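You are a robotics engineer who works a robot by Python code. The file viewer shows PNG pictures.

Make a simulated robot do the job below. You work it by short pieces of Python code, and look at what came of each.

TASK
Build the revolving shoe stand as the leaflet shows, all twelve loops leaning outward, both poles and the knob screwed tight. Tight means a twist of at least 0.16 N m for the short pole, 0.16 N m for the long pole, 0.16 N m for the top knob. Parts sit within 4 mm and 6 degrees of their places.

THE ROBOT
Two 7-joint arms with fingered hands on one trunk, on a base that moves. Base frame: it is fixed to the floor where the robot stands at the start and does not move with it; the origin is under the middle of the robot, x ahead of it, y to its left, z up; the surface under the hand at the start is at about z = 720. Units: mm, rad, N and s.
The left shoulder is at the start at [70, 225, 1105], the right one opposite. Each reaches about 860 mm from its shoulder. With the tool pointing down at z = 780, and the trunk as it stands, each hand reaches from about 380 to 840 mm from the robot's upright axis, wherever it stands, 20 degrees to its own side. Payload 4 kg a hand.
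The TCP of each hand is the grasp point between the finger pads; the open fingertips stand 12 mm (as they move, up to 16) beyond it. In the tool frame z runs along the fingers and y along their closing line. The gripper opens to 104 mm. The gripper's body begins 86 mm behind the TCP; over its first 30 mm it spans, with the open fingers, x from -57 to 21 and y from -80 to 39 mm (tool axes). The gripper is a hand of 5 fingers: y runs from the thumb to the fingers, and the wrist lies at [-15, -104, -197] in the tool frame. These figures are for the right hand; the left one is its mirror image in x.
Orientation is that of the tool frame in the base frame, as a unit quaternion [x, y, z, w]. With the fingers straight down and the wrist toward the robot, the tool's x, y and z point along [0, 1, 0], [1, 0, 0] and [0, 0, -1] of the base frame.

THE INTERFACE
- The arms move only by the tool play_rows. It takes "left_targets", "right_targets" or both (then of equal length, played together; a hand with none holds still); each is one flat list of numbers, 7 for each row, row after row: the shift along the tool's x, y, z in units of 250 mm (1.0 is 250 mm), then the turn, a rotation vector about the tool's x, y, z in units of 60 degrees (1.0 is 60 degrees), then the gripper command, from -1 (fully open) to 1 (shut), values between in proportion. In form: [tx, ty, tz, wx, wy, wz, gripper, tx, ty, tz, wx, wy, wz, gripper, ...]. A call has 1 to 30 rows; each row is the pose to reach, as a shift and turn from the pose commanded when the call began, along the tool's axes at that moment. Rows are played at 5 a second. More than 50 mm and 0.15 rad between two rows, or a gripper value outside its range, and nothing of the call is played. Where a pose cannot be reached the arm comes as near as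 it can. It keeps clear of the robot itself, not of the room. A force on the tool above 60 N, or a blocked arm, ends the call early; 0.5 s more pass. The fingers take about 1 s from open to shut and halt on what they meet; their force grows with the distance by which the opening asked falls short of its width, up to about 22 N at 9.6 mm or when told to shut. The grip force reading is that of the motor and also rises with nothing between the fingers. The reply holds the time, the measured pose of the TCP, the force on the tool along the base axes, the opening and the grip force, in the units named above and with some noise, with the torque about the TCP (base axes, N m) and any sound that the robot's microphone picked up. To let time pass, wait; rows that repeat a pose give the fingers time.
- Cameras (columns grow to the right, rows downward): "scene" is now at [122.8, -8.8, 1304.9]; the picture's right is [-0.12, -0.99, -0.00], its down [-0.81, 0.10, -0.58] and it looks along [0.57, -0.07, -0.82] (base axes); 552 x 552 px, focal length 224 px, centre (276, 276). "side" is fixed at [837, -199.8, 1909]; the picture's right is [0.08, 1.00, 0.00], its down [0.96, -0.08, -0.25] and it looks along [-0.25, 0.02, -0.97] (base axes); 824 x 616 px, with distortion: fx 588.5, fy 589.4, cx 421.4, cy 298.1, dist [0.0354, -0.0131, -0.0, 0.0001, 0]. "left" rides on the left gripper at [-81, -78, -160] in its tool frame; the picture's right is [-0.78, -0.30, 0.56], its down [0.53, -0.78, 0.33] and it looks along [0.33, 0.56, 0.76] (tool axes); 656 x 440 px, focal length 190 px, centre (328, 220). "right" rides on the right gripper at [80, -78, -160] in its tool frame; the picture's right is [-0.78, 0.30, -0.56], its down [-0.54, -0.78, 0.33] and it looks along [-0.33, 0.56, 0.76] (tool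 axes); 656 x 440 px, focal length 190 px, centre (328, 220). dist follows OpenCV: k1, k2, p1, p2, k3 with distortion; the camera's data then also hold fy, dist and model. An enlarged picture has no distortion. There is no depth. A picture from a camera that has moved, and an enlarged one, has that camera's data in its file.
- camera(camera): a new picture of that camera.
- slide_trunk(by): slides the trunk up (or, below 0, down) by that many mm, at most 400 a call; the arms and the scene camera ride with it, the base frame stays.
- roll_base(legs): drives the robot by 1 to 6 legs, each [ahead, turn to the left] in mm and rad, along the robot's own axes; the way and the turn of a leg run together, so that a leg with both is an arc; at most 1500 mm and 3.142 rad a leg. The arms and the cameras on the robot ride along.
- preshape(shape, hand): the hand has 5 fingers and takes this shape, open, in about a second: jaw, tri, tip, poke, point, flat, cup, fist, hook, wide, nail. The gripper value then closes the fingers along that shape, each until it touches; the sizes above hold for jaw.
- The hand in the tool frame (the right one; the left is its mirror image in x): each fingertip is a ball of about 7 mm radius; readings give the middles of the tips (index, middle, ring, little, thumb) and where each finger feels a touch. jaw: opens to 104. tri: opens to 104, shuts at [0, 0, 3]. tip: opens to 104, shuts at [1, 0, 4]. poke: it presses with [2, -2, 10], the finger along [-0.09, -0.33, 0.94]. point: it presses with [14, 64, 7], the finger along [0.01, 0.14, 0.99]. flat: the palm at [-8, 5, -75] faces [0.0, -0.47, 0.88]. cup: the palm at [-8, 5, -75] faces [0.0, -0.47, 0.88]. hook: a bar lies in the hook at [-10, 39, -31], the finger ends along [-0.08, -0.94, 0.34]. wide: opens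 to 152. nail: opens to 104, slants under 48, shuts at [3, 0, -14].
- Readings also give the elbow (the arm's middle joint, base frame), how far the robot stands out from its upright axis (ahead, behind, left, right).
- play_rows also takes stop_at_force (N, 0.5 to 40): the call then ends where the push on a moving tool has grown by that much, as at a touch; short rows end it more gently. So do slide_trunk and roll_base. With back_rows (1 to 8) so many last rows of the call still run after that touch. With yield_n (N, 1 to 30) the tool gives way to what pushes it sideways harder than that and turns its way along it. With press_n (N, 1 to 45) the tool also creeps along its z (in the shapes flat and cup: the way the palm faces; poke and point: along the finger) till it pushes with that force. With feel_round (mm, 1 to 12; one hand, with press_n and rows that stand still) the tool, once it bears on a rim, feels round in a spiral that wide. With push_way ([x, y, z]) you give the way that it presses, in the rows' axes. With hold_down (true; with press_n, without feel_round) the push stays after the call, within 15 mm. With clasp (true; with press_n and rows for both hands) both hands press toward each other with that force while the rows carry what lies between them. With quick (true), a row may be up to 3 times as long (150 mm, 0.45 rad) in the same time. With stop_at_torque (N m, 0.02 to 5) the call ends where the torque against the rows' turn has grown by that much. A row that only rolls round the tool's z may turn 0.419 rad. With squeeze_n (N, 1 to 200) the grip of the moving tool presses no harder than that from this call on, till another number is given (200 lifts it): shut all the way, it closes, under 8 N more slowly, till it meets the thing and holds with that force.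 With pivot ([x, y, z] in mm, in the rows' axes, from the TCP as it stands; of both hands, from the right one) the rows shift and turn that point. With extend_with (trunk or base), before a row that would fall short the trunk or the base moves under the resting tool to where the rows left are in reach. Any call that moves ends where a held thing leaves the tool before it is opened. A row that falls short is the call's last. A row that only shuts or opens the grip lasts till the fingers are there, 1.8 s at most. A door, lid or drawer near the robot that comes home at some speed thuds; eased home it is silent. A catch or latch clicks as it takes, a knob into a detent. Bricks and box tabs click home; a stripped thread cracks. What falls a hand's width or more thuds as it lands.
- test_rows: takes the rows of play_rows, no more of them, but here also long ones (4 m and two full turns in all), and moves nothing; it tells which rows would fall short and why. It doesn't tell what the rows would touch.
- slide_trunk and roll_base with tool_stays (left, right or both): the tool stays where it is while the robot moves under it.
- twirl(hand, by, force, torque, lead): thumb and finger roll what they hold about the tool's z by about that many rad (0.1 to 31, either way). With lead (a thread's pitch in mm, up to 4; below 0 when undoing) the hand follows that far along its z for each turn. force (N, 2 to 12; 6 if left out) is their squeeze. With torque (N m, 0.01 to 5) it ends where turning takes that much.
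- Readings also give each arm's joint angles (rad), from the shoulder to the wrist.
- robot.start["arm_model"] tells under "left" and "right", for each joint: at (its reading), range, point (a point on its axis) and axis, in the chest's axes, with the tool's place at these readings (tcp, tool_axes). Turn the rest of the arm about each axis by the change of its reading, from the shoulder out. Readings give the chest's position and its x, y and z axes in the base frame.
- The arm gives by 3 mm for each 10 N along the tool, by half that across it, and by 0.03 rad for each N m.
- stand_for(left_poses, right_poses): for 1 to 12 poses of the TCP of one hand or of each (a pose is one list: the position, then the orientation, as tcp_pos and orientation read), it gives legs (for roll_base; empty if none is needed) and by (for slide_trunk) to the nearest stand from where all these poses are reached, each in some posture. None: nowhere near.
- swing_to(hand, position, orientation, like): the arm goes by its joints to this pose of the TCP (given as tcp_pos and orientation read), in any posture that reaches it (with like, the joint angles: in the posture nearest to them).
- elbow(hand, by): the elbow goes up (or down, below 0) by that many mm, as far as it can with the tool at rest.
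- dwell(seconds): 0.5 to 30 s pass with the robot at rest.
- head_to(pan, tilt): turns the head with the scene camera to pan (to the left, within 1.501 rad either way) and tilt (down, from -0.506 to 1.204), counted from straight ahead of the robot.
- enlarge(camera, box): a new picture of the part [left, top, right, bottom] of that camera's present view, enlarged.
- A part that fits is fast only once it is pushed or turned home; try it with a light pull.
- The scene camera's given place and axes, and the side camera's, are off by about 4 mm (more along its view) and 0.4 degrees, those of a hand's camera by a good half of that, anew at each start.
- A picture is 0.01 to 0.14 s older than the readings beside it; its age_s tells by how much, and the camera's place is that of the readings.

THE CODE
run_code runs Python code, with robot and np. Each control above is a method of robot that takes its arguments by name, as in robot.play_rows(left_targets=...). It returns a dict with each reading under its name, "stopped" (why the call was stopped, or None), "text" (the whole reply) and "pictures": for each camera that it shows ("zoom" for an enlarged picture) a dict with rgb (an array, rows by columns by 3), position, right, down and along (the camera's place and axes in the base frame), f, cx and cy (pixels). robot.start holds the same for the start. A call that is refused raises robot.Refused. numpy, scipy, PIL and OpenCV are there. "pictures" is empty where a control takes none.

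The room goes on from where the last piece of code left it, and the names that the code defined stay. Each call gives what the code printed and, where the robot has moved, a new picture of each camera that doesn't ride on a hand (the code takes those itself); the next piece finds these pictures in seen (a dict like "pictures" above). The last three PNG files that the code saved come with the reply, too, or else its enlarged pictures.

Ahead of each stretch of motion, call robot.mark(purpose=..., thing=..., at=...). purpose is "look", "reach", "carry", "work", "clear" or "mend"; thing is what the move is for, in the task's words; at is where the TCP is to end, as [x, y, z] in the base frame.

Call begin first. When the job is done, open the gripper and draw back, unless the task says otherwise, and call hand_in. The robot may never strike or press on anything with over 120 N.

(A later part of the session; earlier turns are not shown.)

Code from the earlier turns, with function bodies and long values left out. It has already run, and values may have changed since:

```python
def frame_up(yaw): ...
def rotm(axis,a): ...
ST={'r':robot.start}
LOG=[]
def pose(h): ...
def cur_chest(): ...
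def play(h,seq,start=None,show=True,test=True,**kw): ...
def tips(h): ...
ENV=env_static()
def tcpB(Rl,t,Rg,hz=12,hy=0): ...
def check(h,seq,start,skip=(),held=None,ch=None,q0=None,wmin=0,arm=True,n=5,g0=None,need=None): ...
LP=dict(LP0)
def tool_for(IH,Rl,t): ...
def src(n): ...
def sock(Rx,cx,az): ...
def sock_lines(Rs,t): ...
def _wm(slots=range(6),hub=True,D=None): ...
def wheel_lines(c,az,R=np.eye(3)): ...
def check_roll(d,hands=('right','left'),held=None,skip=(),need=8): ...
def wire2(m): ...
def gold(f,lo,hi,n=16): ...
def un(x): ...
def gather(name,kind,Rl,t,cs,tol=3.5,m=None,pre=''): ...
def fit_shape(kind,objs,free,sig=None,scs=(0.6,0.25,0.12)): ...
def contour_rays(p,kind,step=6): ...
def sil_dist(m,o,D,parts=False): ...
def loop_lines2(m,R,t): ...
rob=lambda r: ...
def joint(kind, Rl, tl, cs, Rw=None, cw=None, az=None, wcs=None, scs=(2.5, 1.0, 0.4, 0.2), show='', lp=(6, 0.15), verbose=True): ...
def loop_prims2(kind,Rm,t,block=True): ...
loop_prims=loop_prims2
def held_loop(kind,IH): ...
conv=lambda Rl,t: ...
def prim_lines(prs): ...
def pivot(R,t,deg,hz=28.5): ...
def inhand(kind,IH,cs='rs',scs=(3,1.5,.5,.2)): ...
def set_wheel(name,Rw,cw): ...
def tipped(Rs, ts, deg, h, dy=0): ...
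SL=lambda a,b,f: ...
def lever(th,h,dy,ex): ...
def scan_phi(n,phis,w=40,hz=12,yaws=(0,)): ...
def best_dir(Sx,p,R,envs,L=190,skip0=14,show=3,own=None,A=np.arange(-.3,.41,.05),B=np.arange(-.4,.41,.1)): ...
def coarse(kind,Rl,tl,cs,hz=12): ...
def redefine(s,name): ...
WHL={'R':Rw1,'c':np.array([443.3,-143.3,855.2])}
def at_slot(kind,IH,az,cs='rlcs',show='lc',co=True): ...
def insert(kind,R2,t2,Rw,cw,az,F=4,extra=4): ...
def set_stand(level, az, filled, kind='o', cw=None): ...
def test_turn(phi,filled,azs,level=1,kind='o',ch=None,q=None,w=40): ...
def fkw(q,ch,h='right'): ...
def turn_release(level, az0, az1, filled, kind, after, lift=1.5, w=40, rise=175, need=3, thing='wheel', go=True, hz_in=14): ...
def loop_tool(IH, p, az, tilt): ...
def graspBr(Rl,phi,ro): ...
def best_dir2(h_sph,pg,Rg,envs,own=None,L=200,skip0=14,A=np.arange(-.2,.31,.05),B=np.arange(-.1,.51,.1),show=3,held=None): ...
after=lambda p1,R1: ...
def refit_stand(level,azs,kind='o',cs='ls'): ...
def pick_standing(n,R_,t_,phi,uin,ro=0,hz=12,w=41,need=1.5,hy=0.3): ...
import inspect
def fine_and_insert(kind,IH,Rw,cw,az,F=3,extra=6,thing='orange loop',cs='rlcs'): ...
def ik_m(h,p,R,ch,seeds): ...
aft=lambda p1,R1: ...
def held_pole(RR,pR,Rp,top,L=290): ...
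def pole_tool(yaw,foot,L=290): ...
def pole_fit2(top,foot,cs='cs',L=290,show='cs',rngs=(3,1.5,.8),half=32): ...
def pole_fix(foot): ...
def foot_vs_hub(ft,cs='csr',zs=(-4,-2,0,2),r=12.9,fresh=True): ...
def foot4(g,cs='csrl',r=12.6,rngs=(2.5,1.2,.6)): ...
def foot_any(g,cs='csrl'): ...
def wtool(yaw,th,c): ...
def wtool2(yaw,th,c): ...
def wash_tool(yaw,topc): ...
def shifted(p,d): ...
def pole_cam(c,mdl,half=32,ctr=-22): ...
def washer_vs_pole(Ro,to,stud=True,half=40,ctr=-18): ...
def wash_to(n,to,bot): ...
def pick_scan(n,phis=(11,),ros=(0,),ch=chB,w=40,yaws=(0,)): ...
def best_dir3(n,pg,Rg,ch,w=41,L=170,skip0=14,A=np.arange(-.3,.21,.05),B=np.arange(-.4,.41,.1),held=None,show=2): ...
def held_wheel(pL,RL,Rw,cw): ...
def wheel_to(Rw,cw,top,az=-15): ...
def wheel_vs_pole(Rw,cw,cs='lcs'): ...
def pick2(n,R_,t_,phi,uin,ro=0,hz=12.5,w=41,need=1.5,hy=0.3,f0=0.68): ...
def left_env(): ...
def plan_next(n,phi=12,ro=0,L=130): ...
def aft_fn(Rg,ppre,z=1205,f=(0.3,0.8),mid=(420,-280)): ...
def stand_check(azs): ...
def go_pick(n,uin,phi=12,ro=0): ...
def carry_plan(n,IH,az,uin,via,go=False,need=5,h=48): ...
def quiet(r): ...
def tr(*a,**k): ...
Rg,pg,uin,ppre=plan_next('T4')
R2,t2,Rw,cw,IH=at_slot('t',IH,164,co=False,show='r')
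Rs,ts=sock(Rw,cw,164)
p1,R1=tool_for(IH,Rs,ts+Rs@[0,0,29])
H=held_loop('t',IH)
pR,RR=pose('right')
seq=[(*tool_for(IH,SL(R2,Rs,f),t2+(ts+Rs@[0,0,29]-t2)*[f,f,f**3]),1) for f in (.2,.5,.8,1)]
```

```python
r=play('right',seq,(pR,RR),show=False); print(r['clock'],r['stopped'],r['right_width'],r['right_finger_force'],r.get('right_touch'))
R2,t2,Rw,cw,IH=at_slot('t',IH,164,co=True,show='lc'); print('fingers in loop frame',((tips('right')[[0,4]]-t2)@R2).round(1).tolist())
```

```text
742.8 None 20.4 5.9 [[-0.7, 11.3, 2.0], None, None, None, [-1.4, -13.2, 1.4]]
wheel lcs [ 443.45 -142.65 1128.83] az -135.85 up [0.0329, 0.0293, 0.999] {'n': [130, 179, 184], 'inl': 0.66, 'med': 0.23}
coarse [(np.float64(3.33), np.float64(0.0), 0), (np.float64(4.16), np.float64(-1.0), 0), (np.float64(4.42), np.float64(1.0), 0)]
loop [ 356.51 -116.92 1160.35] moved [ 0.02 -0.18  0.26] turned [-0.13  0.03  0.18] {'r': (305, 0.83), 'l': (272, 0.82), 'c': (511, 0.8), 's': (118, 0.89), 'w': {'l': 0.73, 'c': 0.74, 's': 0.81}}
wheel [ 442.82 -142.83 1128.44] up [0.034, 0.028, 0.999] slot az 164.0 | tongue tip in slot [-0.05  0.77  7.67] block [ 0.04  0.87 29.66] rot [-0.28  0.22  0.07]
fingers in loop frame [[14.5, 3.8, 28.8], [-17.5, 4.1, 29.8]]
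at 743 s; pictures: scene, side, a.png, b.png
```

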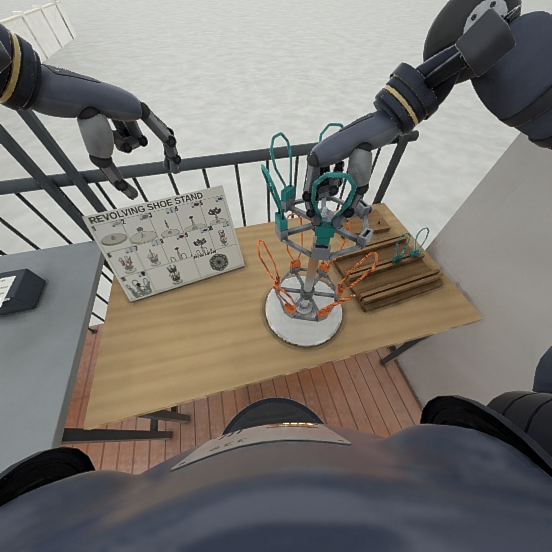

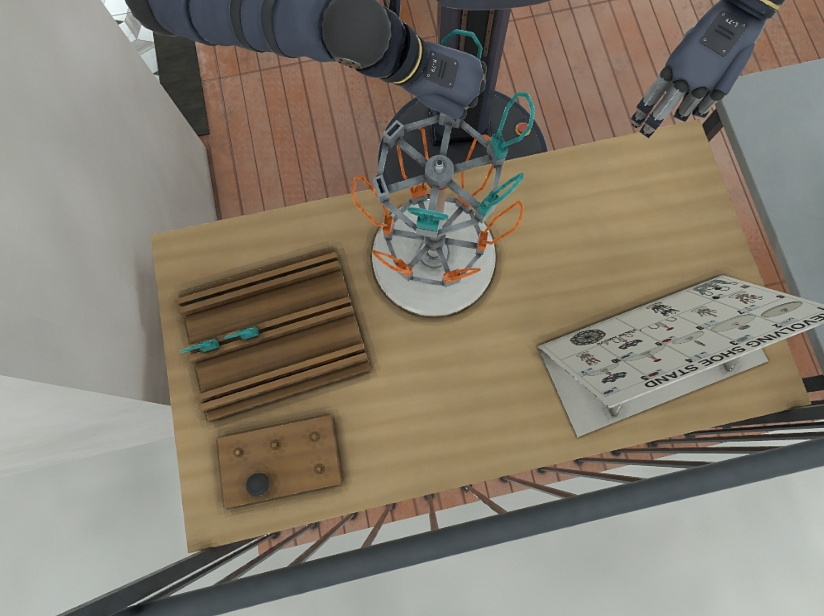

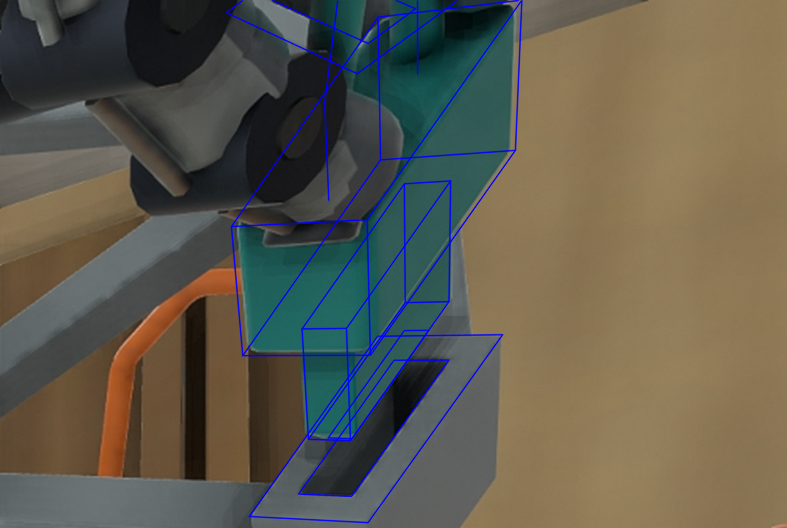

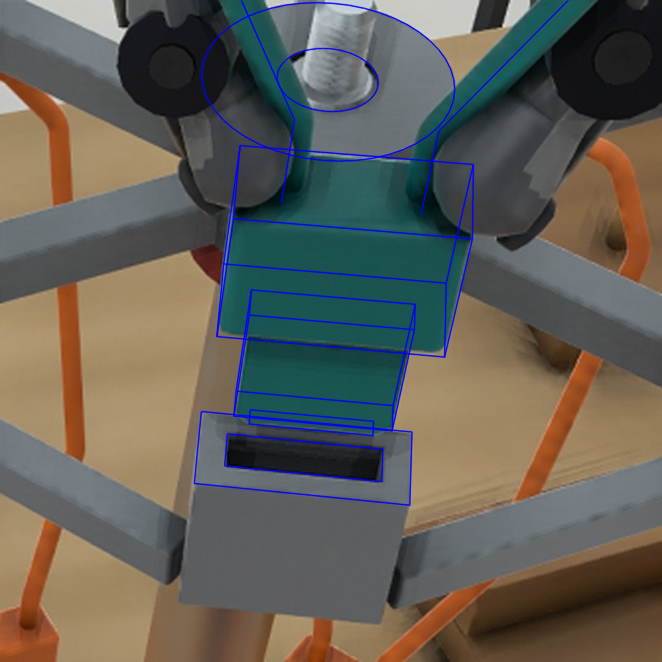

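```python
robot.mark(purpose='work',thing='teal loop',at=tool_for(IH,*sock(Rw,cw,164))[0].tolist())
IH,r=insert('t',R2,t2,Rw,cw,164,F=2.5,extra=8)
R2,t2,Rw,cw,IH=at_slot('t',IH,164,co=True,show='lc'); print('fingers in loop frame',((tips('right')[[0,4]]-t2)@R2).round(1).tolist(),r['right_finger_force'])
Rg,pg,uin,ppre=plan_next('T5')
tr(2,164,105,(-60,-120,-180),'t',aft_fn(Rg,ppre,z=1290,mid=(440,-300)),go=False,need=-99,rise=130,w=46)
tr(2,164,105,(-60,-120,-180),'t',lambda p1,R1:[(np.array([385,-190,1215]),SL(R1,Rg,.15),None)]+aft_fn(Rg,ppre,z=1200,mid=(400,-330),f=(.45,.85))(p1,R1),go=False,need=-99,rise=62,w=46)
```

```text
t 745.5 stopped in row 10 (right hand): the force on the tool changed by as much as was asked; the commanded pose now lies on the row's line, as far along as the tool got [-1.5, 0.6, 0.4] 18.2 []
wheel lcs [ 443.19 -142.99 1128.98] az -136.14 up [-0.0148, 0.037, 0.9992] {'n': [131, 133, 179], 'inl': 0.71, 'med': 0.2}
coarse [(np.float64(4.17), np.float64(0.0), 0), (np.float64(4.27), np.float64(1.0), 0), (np.float64(4.65), np.float64(-1.0), 0)]
loop [ 355.33 -118.25 1128.5 ] moved [ 1.17 -0.37 -0.78] turned [-1.12 -0.11 -0.54] {'r': (315, 0.8), 'l': (292, 0.73), 'c': (465, 0.78), 's': (120, 0.88), 'w': {'l': 0.7, 'c': 0.79, 's': 0.79}}
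wheel [ 441.52 -143.39 1129.89] up [-0.016, 0.036, 0.999] slot az 163.8 | tongue tip in slot [  0.1    0.46 -21.06] block [ 0.06 -0.21  0.93] rot [ 1.73 -0.08 -0.22]
fingers in loop frame [[14.6, 4.6, 29.6], [-17.1, 5.5, 29.5]] 8.5
([(6.9, 'T5'), (13.9, 'T6')], -0.2, 0.0)
turn: clearance (24.4, 'U0') margin 0.3 0.0
24 rows; ik err 0.0 margin 0.31 j 4 | ['hand-U3:3.6@2', 'hand-U0:21.1@1', 'hand-U2:33.1@9', 'hand-pole2:45.2@0', 'hand-T5:49.2@23', 'hand-T6:63.9@23'] q [ 1.58  1.12 -1.98  1.45  0.89 -1.17  2.04]

turn: clearance (24.4, 'U0') margin 0.3 0.0
23 rows; ik err 0.0 margin 0.22 j 4 | ['hand-U3:3.8@1', 'hand-U2:9.7@7', 'hand-U0:21.2@1', 'hand-pole2:45.2@0', 'hand-T5:49.2@22', 'hand-T6:63.9@22'] q [ 1.56  1.12 -1.96  1.45  0.89 -1.18  2.04]
at 746 s; pictures: scene, side, a.png, b.png
```

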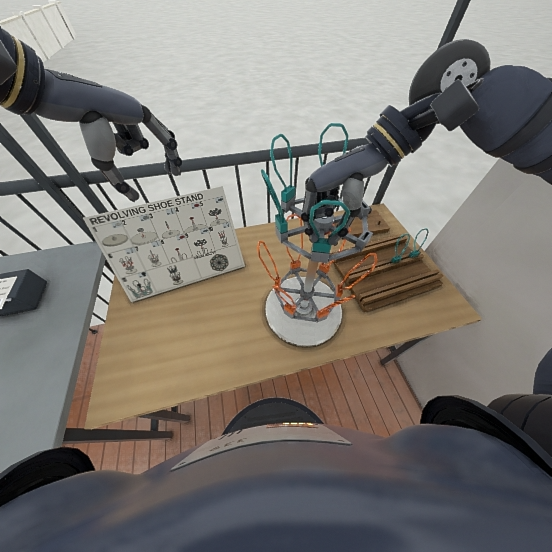

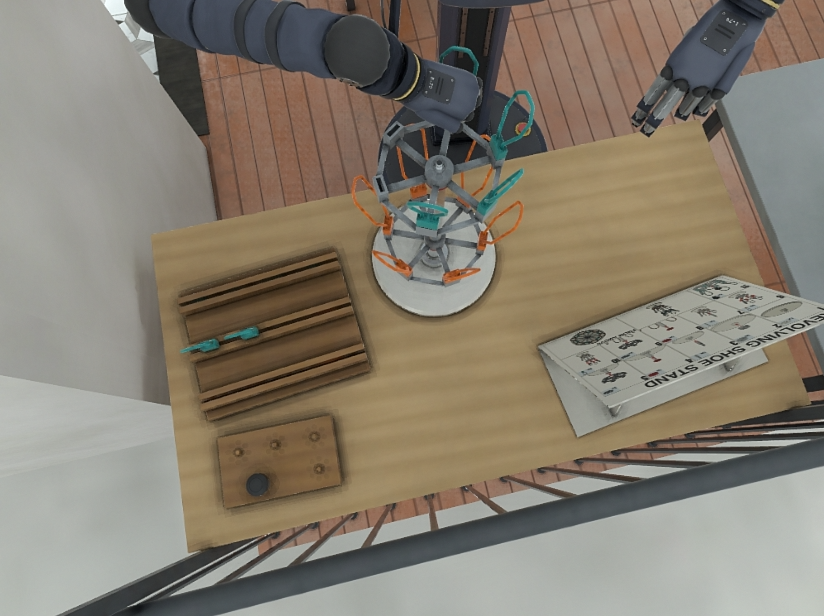

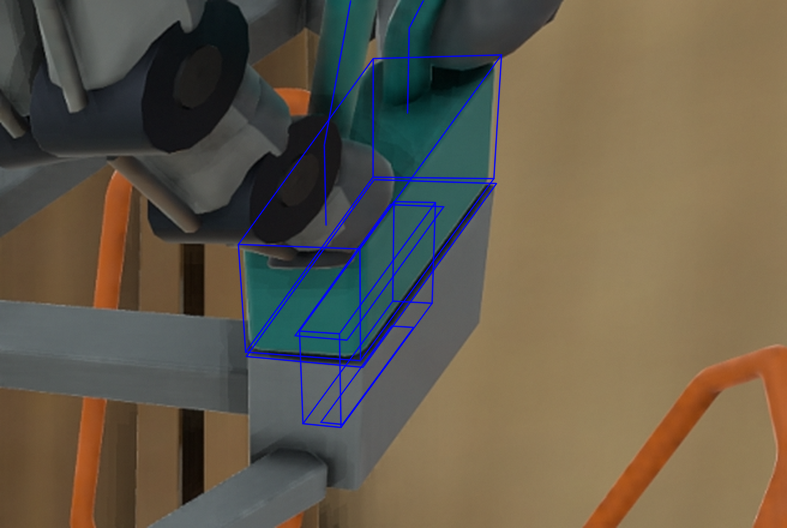

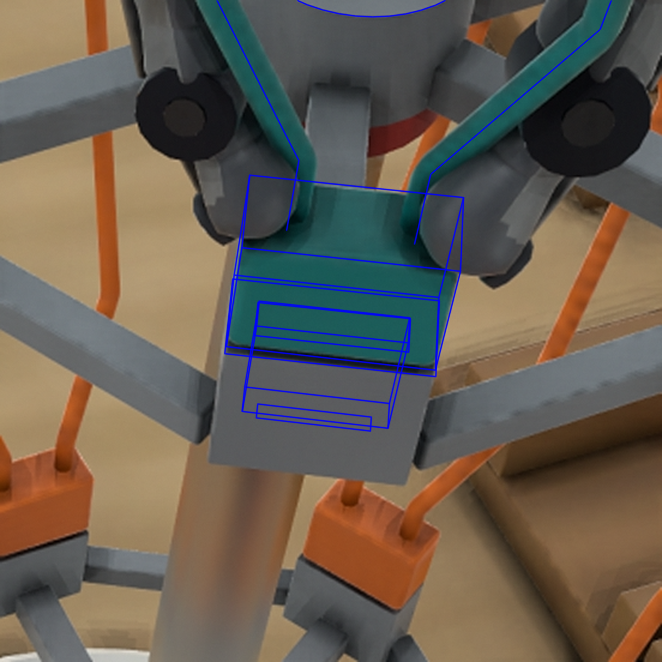

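```python
s=inspect.getsource(turn_release).replace("go=True,hz_in=14):","go=True,hz_in=14,**kw):").replace("r=play('right',seq,(p0,R0),show=False); print('turned'","r=play('right',seq,(p0,R0),show=False,**kw); print('turned'"); redefine(s,'turn_release')
r=tr(2,164,105,(-60,-120,-180),'t',aft_fn(Rg,ppre,z=1290,mid=(440,-300)),need=2,rise=130,w=46,squeeze_n=6)
stand_check((105,45,-15,-75))
def go_pick(n,uin,phi=12,ro=0,hz=11.3):
    k,Rl,tl=LP[n]; R_,t_=joint('t',Rl,tl,'rcs',scs=(2,.8,.3),lp=(3,.03)); t_=t_-[0,0,max(0,t_[2]-763.3)]
    assert ST['q']['r'][1]>0.6 and np.linalg.norm(t_-tl)<4.5
    robot.mark(purpose='reach',thing='teal loop',at=tcpB(R_,t_,graspBr(R_,phi,ro)).tolist())
    return pick2(n,R_,t_,phi,uin,ro=ro,hz=hz,hy=0)
R2,t2,IH=go_pick('T5',uin)
```

```text
turn: clearance (24.4, 'U0') margin 0.3 0.0
24 rows; ik err 0.0 margin 0.31 j 4 | ['hand-U3:3.6@2', 'hand-U0:21.1@1', 'hand-U2:33.1@9', 'hand-pole2:45.2@0', 'hand-T5:49.2@23', 'hand-T6:63.9@23'] q [ 1.58  1.12 -1.98  1.45  0.89 -1.17  2.04]
turned None [0.4, 0.7, 1.1]
t 754.6 stopped: None

wheel lcs [ 443.31 -143.35 1128.83] az 165.01 up [0.0349, 0.0167, 0.9993] {'n': [176, 165, 193], 'inl': 0.66, 'med': 0.22}
105 [ 0.29 -0.03  0.81] [-0.03  0.04 -0.02] {'l': (457, 0.77), 'c': (386, 0.78), 's': (552, 0.87), 'w': {}}
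45 [0.1  0.26 0.88] [ 0.01 -0.01  0.17] {'l': (335, 0.9), 'c': (582, 0.69), 's': (460, 0.95), 'w': {}}
-15 [0.08 0.33 0.82] [-0.12  0.05  0.28] {'l': (431, 0.78), 'c': (478, 0.87), 's': (425, 0.78), 'w': {}}
-75 [-0.01 -0.2   0.68] [-0.09  0.08 -0.2 ] {'l': (343, 0.78), 'c': (440, 0.91), 's': (464, 0.95), 'w': {}}
loop [ 586.39 -521.27  763.06] moved [0.26 0.2  0.9 ] turned [0.6  0.05 0.36] {'r': (389, 0.95), 'c': (436, 0.81), 's': (319, 0.93), 'w': {}}
8 rows; ik err 0.0 margin 0.6 j 3 | ['hand-T6:12.9@6', 'hand-table:48.4@7', 'arm-S4:115.9@7', 'hand-S4:130.2@3', 'hand-S3:140.4@4'] q [ 1.27  0.88 -1.97  1.09  0.85 -0.92  2.16]
own 6.6
None [-0.1, -0.5, -1.2] None off [-0.39 -0.68  1.38]
loop [ 586.28 -520.27  764.45] moved [-0.11  1.01  1.39] turned [ 0.05  0.28 -0.44] {'r': (284, 0.6), 'w': {}}
fingers in loop frame [[27.4, -0.0, 12.0], [-28.6, -1.4, 12.8]] camera ok False
grip 28.1 14.1 [[-1.2, 16.0, 4.4], None, None, None, [0.2, -14.8, 2.2]]
at 758 s; pictures: scene, side, a.png
```

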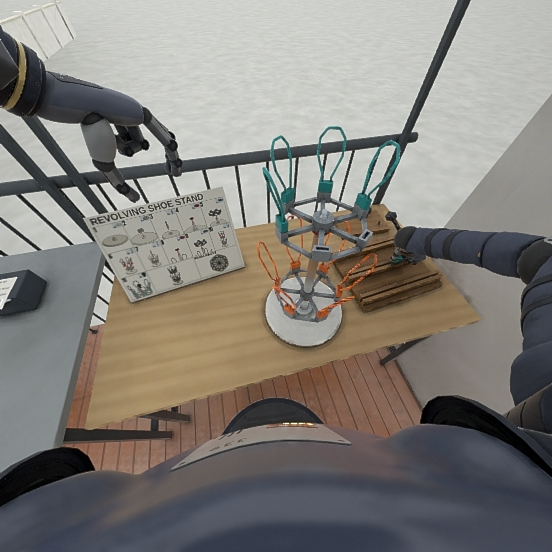

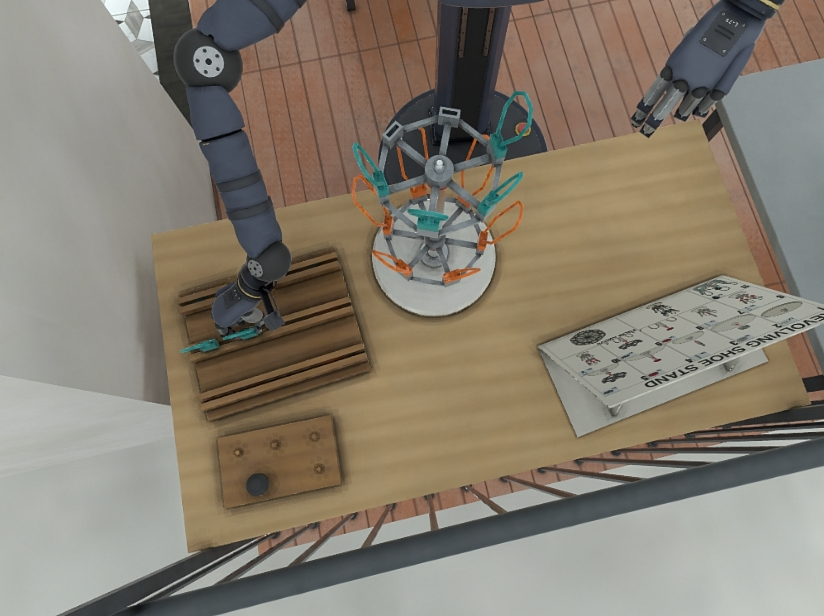

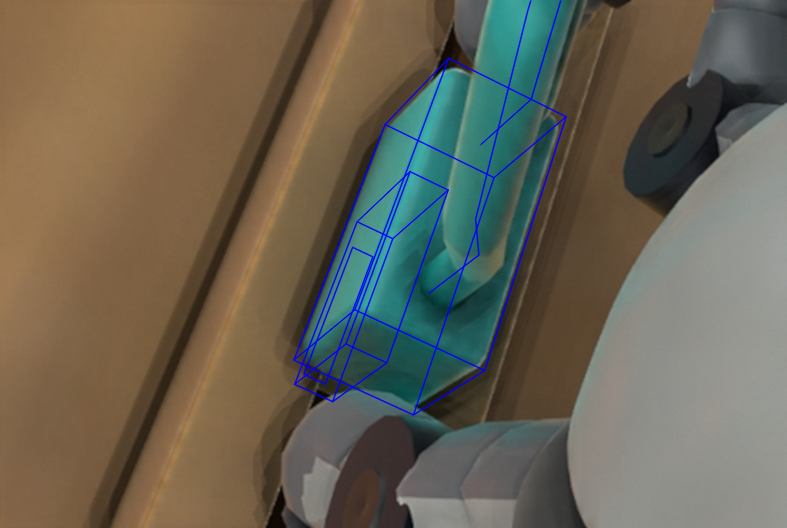

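```python
import inspect
src=inspect.getsource(carry_plan).replace('[0,0,32]','[0,0,45]').replace('uin*115','uin*102')
print(pose('right'),uin,IH)
```

```text
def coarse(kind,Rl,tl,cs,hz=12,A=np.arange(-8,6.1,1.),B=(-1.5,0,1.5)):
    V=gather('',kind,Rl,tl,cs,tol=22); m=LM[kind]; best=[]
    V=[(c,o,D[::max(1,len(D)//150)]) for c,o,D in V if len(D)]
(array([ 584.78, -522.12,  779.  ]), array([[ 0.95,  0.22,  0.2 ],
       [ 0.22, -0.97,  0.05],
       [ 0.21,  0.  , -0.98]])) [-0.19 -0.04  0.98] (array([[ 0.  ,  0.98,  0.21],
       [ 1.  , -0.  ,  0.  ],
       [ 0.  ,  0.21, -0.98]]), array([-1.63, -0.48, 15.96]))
at 758 s; pictures: none, as the robot has not moved
```

```python
redefine(src,'carry_plan')
T5env=ENV.get('T5')
for via in ([((440,-505,1090),.35),((380,-300,1205),.78),((358,-150,1212),.97)],
            [((440,-505,1090),.35),((370,-330,1215),.72),((345,-170,1215),.97)],
            [((440,-505,1100),.35),((380,-330,1250),.72),((358,-170,1225),.97)]):
    print(carry_plan('T5',IH,165,uin,via,go=False))
print(cur_chest(), WHL)
for k in ENV:
    if k[0]=='U': print(k, np.array([p[1] for p in ENV[k]][:3]) if 0 else len(ENV[k]))
```

```text
26 rows; ik err 0.0 margin 0.5 j 4 | ['hand-T6:17.7@0', 'hand-U3:21.2@20', 'held-wheel2:25.9@25', 'held-T6:31.0@0', 'hand-U0:35.9@25', 'hand-wheel2:52.8@25', 'held-U0:61.6@25'] q [ 2.    0.98 -1.57  2.    2.3  -1.23 -0.18]
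[ 360.5  -119.07 1195.3 ]
27 rows; ik err 0.0 margin 0.48 j 4 | ['hand-T6:17.7@0', 'held-wheel2:25.9@26', 'held-T6:31.0@0', 'hand-U0:35.9@26', 'hand-U3:37.0@21', 'hand-wheel2:52.8@26', 'held-U0:61.6@26'] q [ 2.    0.98 -1.56  2.    2.3  -1.23 -0.18]
[ 360.5  -119.07 1195.3 ]
27 rows; ik err 0.0 margin 0.48 j 6 | ['hand-T6:17.7@0', 'held-wheel2:25.9@26', 'held-T6:31.0@0', 'hand-U0:35.9@26', 'hand-U3:38.5@21', 'hand-wheel2:52.8@26', 'held-U0:61.6@26'] q [ 1.98  0.98 -1.54  2.    2.29 -1.24 -0.17]
[ 360.5  -119.07 1195.3 ]
(array([ -21.9,   -0.3, 1225.2]), array([[ 1., -0.,  0.],
       [ 0.,  1., -0.],
       [-0.,  0.,  1.]])) {'R': array([[ 0.26, -0.97,  0.03],
       [ 0.97,  0.26,  0.02],
       [-0.03,  0.03,  1.  ]]), 'c': array([ 443.31, -143.35, 1128.83])}
U0 11
U1 11
U2 11
U3 11
at 758 s; pictures: none, as the robot has not moved
```

```python
via=[((440,-505,1090),.35),((370,-330,1215),.72),((345,-170,1215),.97)]
R2,t2,Rw,cw,IH=carry_plan('T5',IH,165,uin,via,go=True)
print(IH)
```

```text
27 rows; ik err 0.0 margin 0.48 j 4 | ['hand-T6:17.7@0', 'held-wheel2:25.9@26', 'held-T6:31.0@0', 'hand-U0:35.9@26', 'hand-U3:37.0@21', 'hand-wheel2:52.8@26', 'held-U0:61.6@26'] q [ 2.    0.98 -1.56  2.    2.3  -1.23 -0.18]
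764.0 None 28.0 [-0.7, -0.2, -0.4]
coarse [(np.float64(5.08), np.float64(-4.0), np.float64(4.5)), (np.float64(5.11), np.float64(-5.0), np.float64(4.5)), (np.float64(5.15), np.float64(0.0), np.float64(4.5))]
wheel lcs [ 443.35 -143.23 1128.66] az 165.04 up [0.0359, 0.0149, 0.9992] {'n': [158, 162, 185], 'inl': 0.61, 'med': 0.29}
loop [ 360.99 -117.6  1175.19] moved [ 1.55  2.94 -4.33] turned [ 0.58 -3.55  0.52] {'r': (284, 0.78), 'l': (244, 0.77), 'c': (530, 0.92), 's': (121, 0.89), 'w': {'l': 0.74, 'c': 0.78, 's': 0.83}}
wheel [ 443.09 -144.26 1129.16] up [0.036, 0.015, 0.999] slot az 165.0 | tongue tip in slot [ 3.02 -3.65 21.46] block [ 3.48 -2.41 43.42] rot [-3.25  1.21  0.1 ]
(array([[ 0.01,  0.96,  0.27],
       [ 1.  , -0.01,  0.02],
       [ 0.02,  0.27, -0.96]]), array([-4.16,  1.94, 19.65]))
at 764 s; pictures: scene, side, a.png, b.png
```

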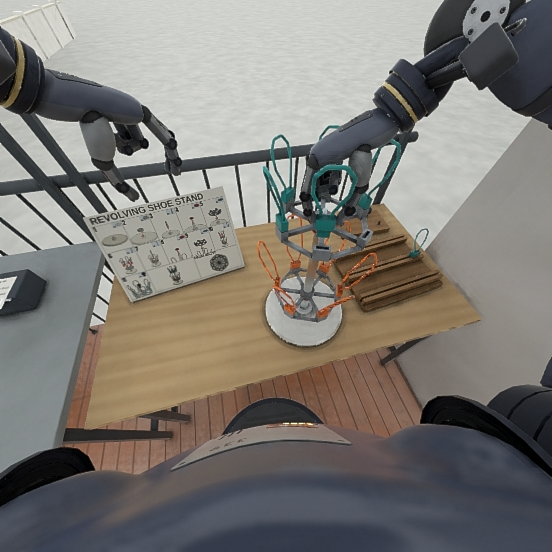

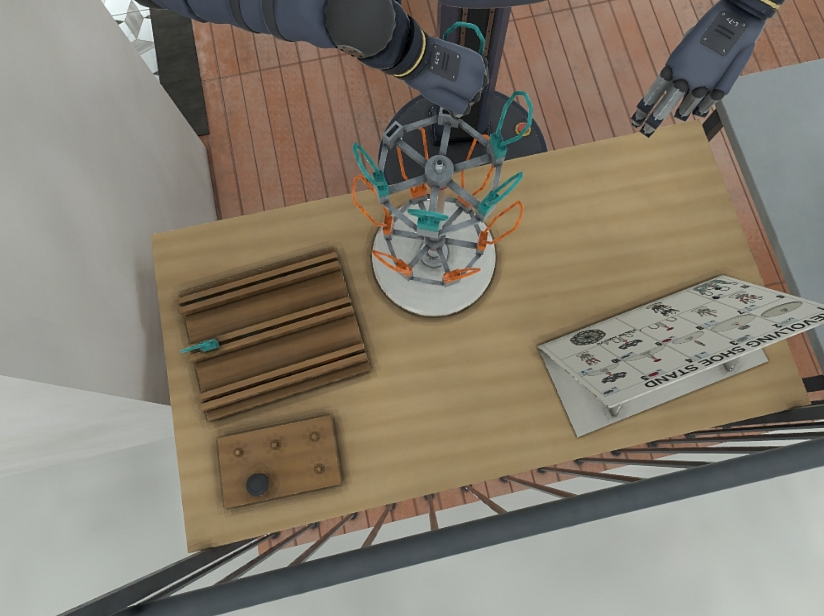

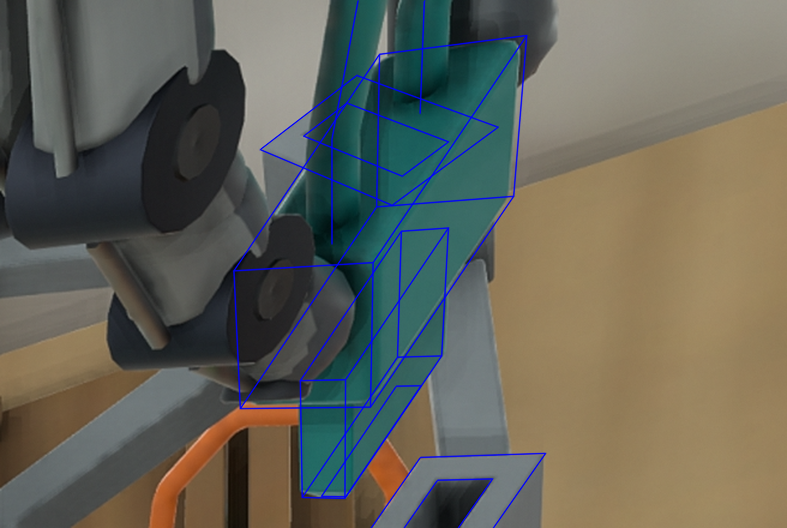

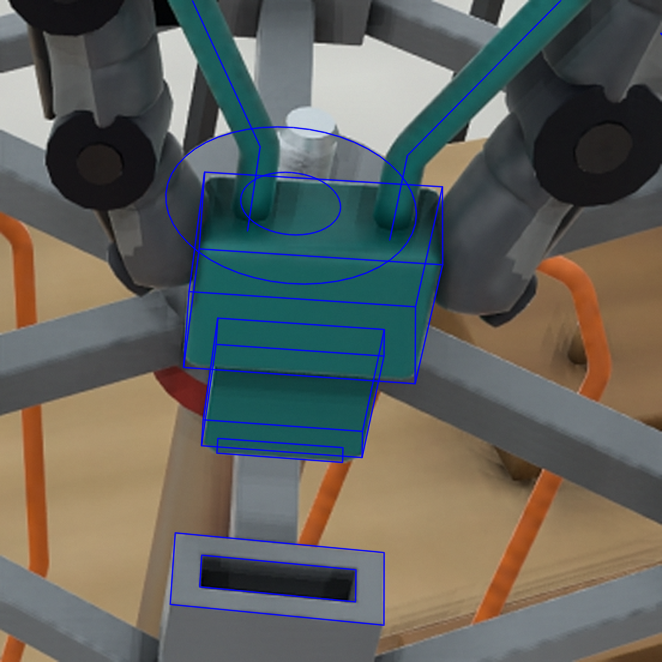

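```python
R2,t2,Rw,cw,IH=fine_and_insert('t',IH,Rw,cw,165,thing='teal loop',extra=8)
```

```text
3 rows; ik err 0.0 margin 0.53 j 4 | ['held-wheel2:6.9@2', 'hand-U0:36.0@0', 'hand-wheel2:37.9@2', 'held-U0:59.3@0', 'hand-pole2:61.3@2'] q [ 1.94  1.   -1.56  1.99  2.32 -1.22 -0.2 ]
wheel lcs [ 443.26 -143.25 1128.83] az 165.13 up [0.0375, 0.014, 0.9992] {'n': [164, 158, 152], 'inl': 0.64, 'med': 0.29}
loop [ 357.41 -120.12 1160.33] moved [-0.48 -1.03  0.99] turned [0.13 0.07 0.03] {'r': (334, 0.7), 'l': (249, 0.79), 'c': (525, 0.88), 's': (136, 0.88), 'w': {'l': 0.65, 'c': 0.72, 's': 0.83}}
wheel [ 443.35 -142.86 1128.52] up [0.036, 0.016, 0.999] slot az 165.0 | tongue tip in slot [-0.99 -0.12  7.1 ] block [-0.98 -0.18 29.1 ] rot [0.15 0.03 0.35]
t 767.8 stopped in row 10 (right hand): the force on the tool changed by as much as was asked; the commanded pose now lies on the row's line, as far along as the tool got [-0.7, 0.5, 0.9] 28.4 []
wheel lcs [ 442.48 -142.85 1127.93] az 165.28 up [0.0016, 0.0212, 0.9998] {'n': [103, 108, 151], 'inl': 0.57, 'med': 0.31}
coarse [(np.float64(3.72), np.float64(0.0), 0), (np.float64(4.07), np.float64(0.0), 1.5), (np.float64(4.29), np.float64(1.0), 0)]
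loop [ 353.91 -118.98 1127.27] moved [ 0.41  0.53 -0.56] turned [-1.35 -0.15 -0.29] {'r': (346, 0.76), 'l': (265, 0.7), 'c': (476, 0.84), 's': (139, 0.88), 'w': {'l': 0.55, 'c': 0.66, 's': 0.77}}
wheel [ 440.56 -142.62 1128.55] up [-0.017, 0.028, 0.999] slot az 165.0 | tongue tip in slot [  0.37   0.48 -21.1 ] block [ 0.34 -0.18  0.89] rot [ 1.72 -0.07 -0.15]
at 768 s; pictures: scene, side, a.png, b.png
```

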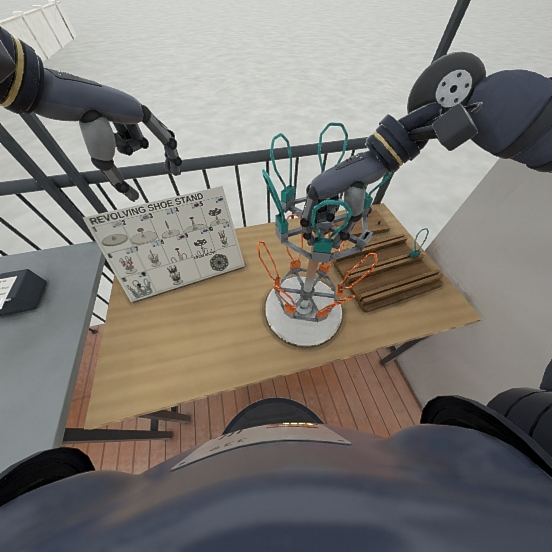

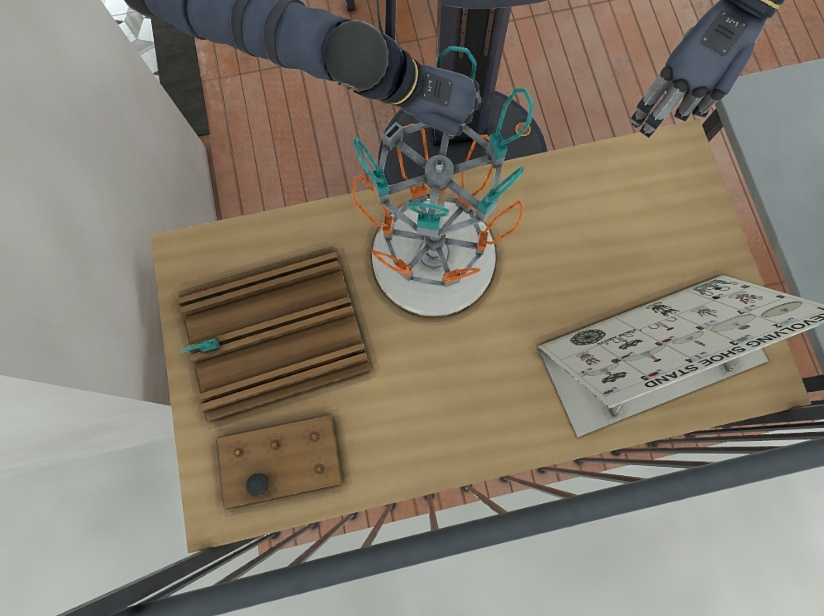

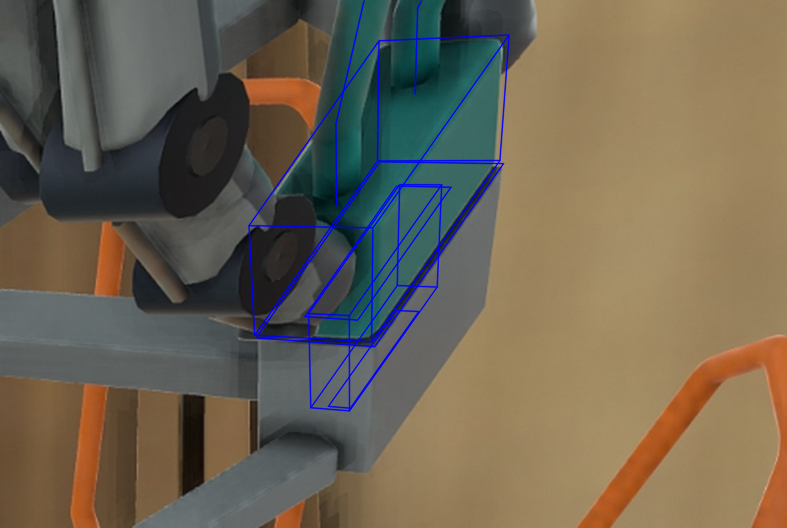

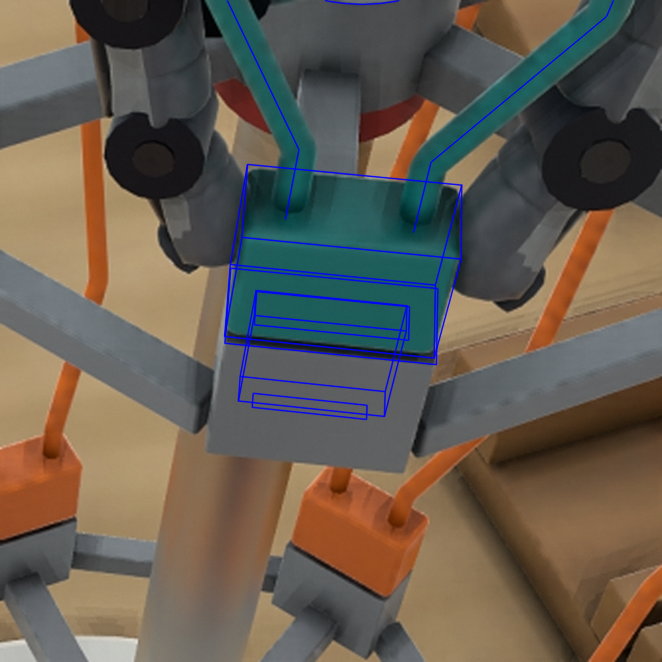

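```python
print(LP['T5'],LP['T6'])
k,R5,t5=LP['T5']
Rr=frame_up(R5[:,0]) if 0 else None
az5=np.arctan2(R5[1,0],R5[0,0]); print(np.degrees(az5))
R6=rotm([0,0,1],az5); 
R_,t_=joint('t',R6,np.array([604.2,-599.8,763.]),'cs',scs=(3,1,.3),lp=(3,.02),show='cs')
print(R_,t_)
```

```text
('t', array([[ 0.22,  0.98,  0.01],
       [-0.98,  0.22,  0.  ],
       [-0.  , -0.01,  1.  ]]), array([ 586.13, -521.47,  762.16])) ('t', array([[ 0.18,  0.98,  0.06],
       [-0.98,  0.18, -0.02],
       [-0.03, -0.05,  1.  ]]), array([ 603.08, -600.15,  760.68]))
-77.32808293173588
loop [ 604.14 -599.45  762.37] moved [-0.06  0.35 -0.63] turned [-0.27  0.02  0.21] {'c': (440, 0.93), 's': (332, 0.9), 'w': {}}
[[ 0.22  0.97  0.  ]
 [-0.97  0.22  0.  ]
 [-0.   -0.    1.  ]] [ 604.14 -599.45  762.37]
at 768 s; pictures: a.png, b.png
```

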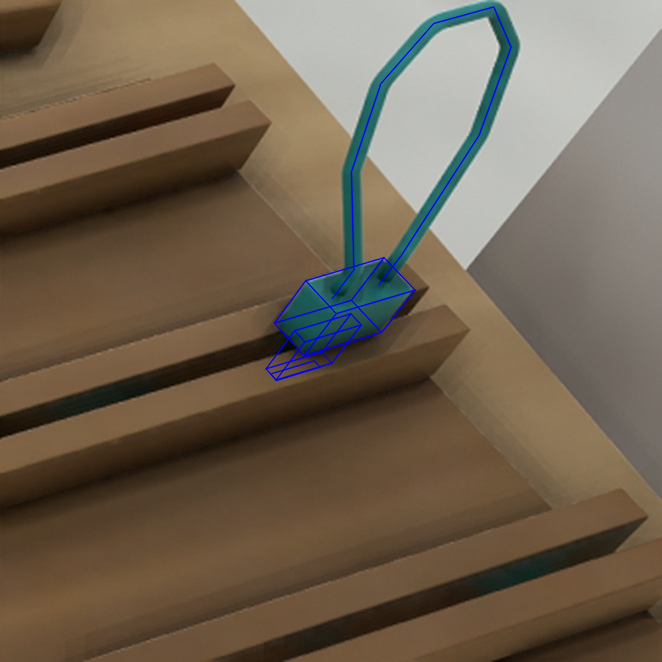

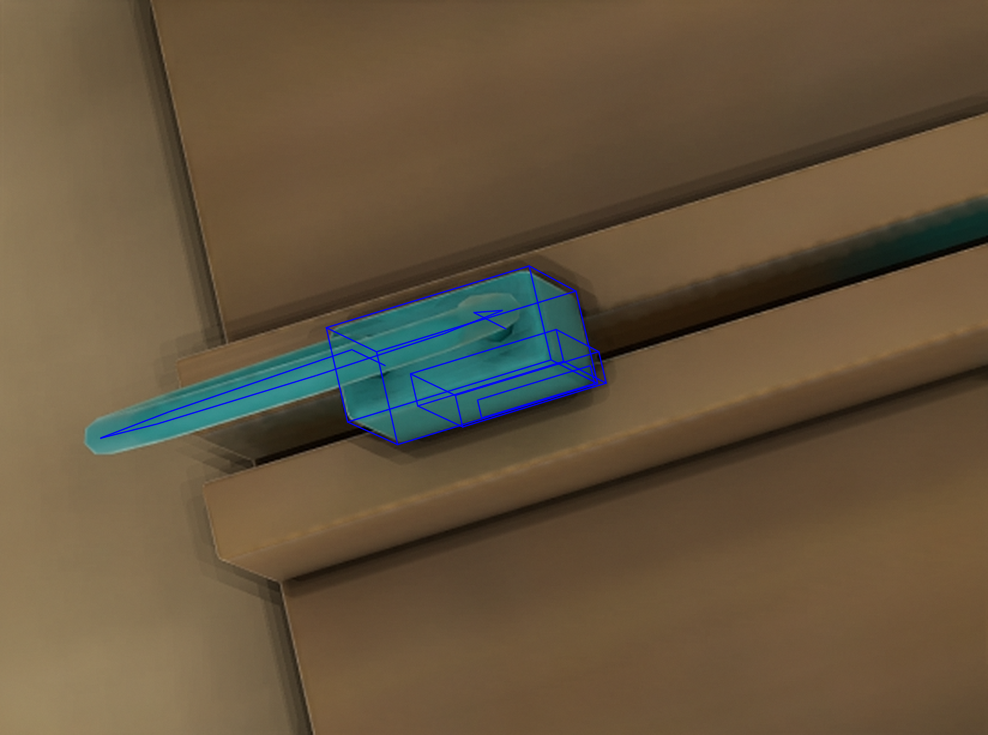

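```python
LP['T6']=('t',R_,t_); ENV['T6']=loop_prims('t',R_,t_)
Rg,pg,uin,ppre=plan_next('T6'); print(pg,uin,ppre)
for z,mid in ((1290,(440,-300)),(1300,(430,-290)),(1280,(440,-300))):
    tr(2,165,105,(-60,-120,-180,-240),'t',aft_fn(Rg,ppre,z=z,mid=mid),need=-50,rise=130,go=False)
```

```text
([(6.8, 'T6')], -0.2, 0.0)
[ 603.03 -599.71  778.2 ] [-0.19 -0.04  0.98] [ 578.2  -605.49  905.67]
turn: clearance (28.5, 'U0') margin 0.28 0.0
26 rows; ik err 0.0 margin 0.28 j 4 | ['hand-U4:4.1@0', 'hand-U0:24.1@1', 'hand-U2:31.8@9', 'hand-pole2:36.8@0', 'hand-U3:47.8@8', 'hand-T6:49.0@25'] q [ 1.7   1.06 -2.23  1.18  1.09 -0.92  1.87]

turn: clearance (28.5, 'U0') margin 0.28 0.0
26 rows; ik err 0.0 margin 0.28 j 4 | ['hand-U4:4.1@0', 'hand-U0:24.1@1', 'hand-pole2:36.8@0', 'hand-U2:39.7@9', 'hand-T6:49.0@25', 'hand-U3:49.5@8'] q [ 1.7   1.06 -2.23  1.18  1.09 -0.92  1.87]

turn: clearance (28.5, 'U0') margin 0.28 0.0
26 rows; ik err 0.0 margin 0.28 j 4 | ['hand-U4:4.1@0', 'hand-U0:24.1@1', 'hand-U2:24.8@9', 'hand-pole2:36.8@0', 'hand-U3:43.3@8', 'hand-T6:49.0@25'] q [ 1.7   1.07 -2.23  1.18  1.09 -0.92  1.87]
at 768 s; pictures: none, as the robot has not moved
```

```python
r=tr(2,165,105,(-60,-120,-180,-240),'t',aft_fn(Rg,ppre,z=1290,mid=(440,-300)),need=2,rise=130)
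print(r['stopped'],r['clock'])
stand_check((105,45,-15,-75,-135))
```

```text
turn: clearance (28.5, 'U0') margin 0.28 0.0
26 rows; ik err 0.0 margin 0.28 j 4 | ['hand-U4:4.1@0', 'hand-U0:24.1@1', 'hand-U2:31.8@9', 'hand-pole2:36.8@0', 'hand-U3:47.8@8', 'hand-T6:49.0@25'] q [ 1.7   1.06 -2.23  1.18  1.09 -0.92  1.87]
turned None [-1.1, 0.2, 2.0]
t 778.0 stopped: None

None 778.0
wheel lcs [ 443.21 -143.81 1128.54] az 103.32 up [0.02, -0.0044, 0.9998] {'n': [148, 139, 172], 'inl': 0.63, 'med': 0.28}
105 [0.15 0.05 0.86] [-0.05 -0.    1.52] {'l': (444, 0.77), 'c': (397, 0.79), 's': (535, 0.87), 'w': {}}
45 [ 0.17 -0.21  0.81] [-0.01 -0.02  0.13] {'l': (321, 0.89), 'c': (562, 0.63), 's': (404, 0.85), 'w': {}}
-15 [0.16 0.22 0.85] [-0.12  0.13  0.12] {'l': (423, 0.77), 'c': (477, 0.88), 's': (568, 0.81), 'w': {}}
-75 [0.23 0.13 0.66] [-0.17  0.05  0.24] {'l': (328, 0.81), 'c': (459, 0.9), 's': (481, 0.93), 'w': {}}
-135 [-0.07 -0.1   0.56] [-0.23  0.07 -0.13] {'l': (241, 0.85), 'c': (265, 0.87), 's': (494, 0.86), 'w': {}}
at 778 s; pictures: scene, side, 4068_zoom.png, 4070_zoom.png, 4072_zoom.png
```

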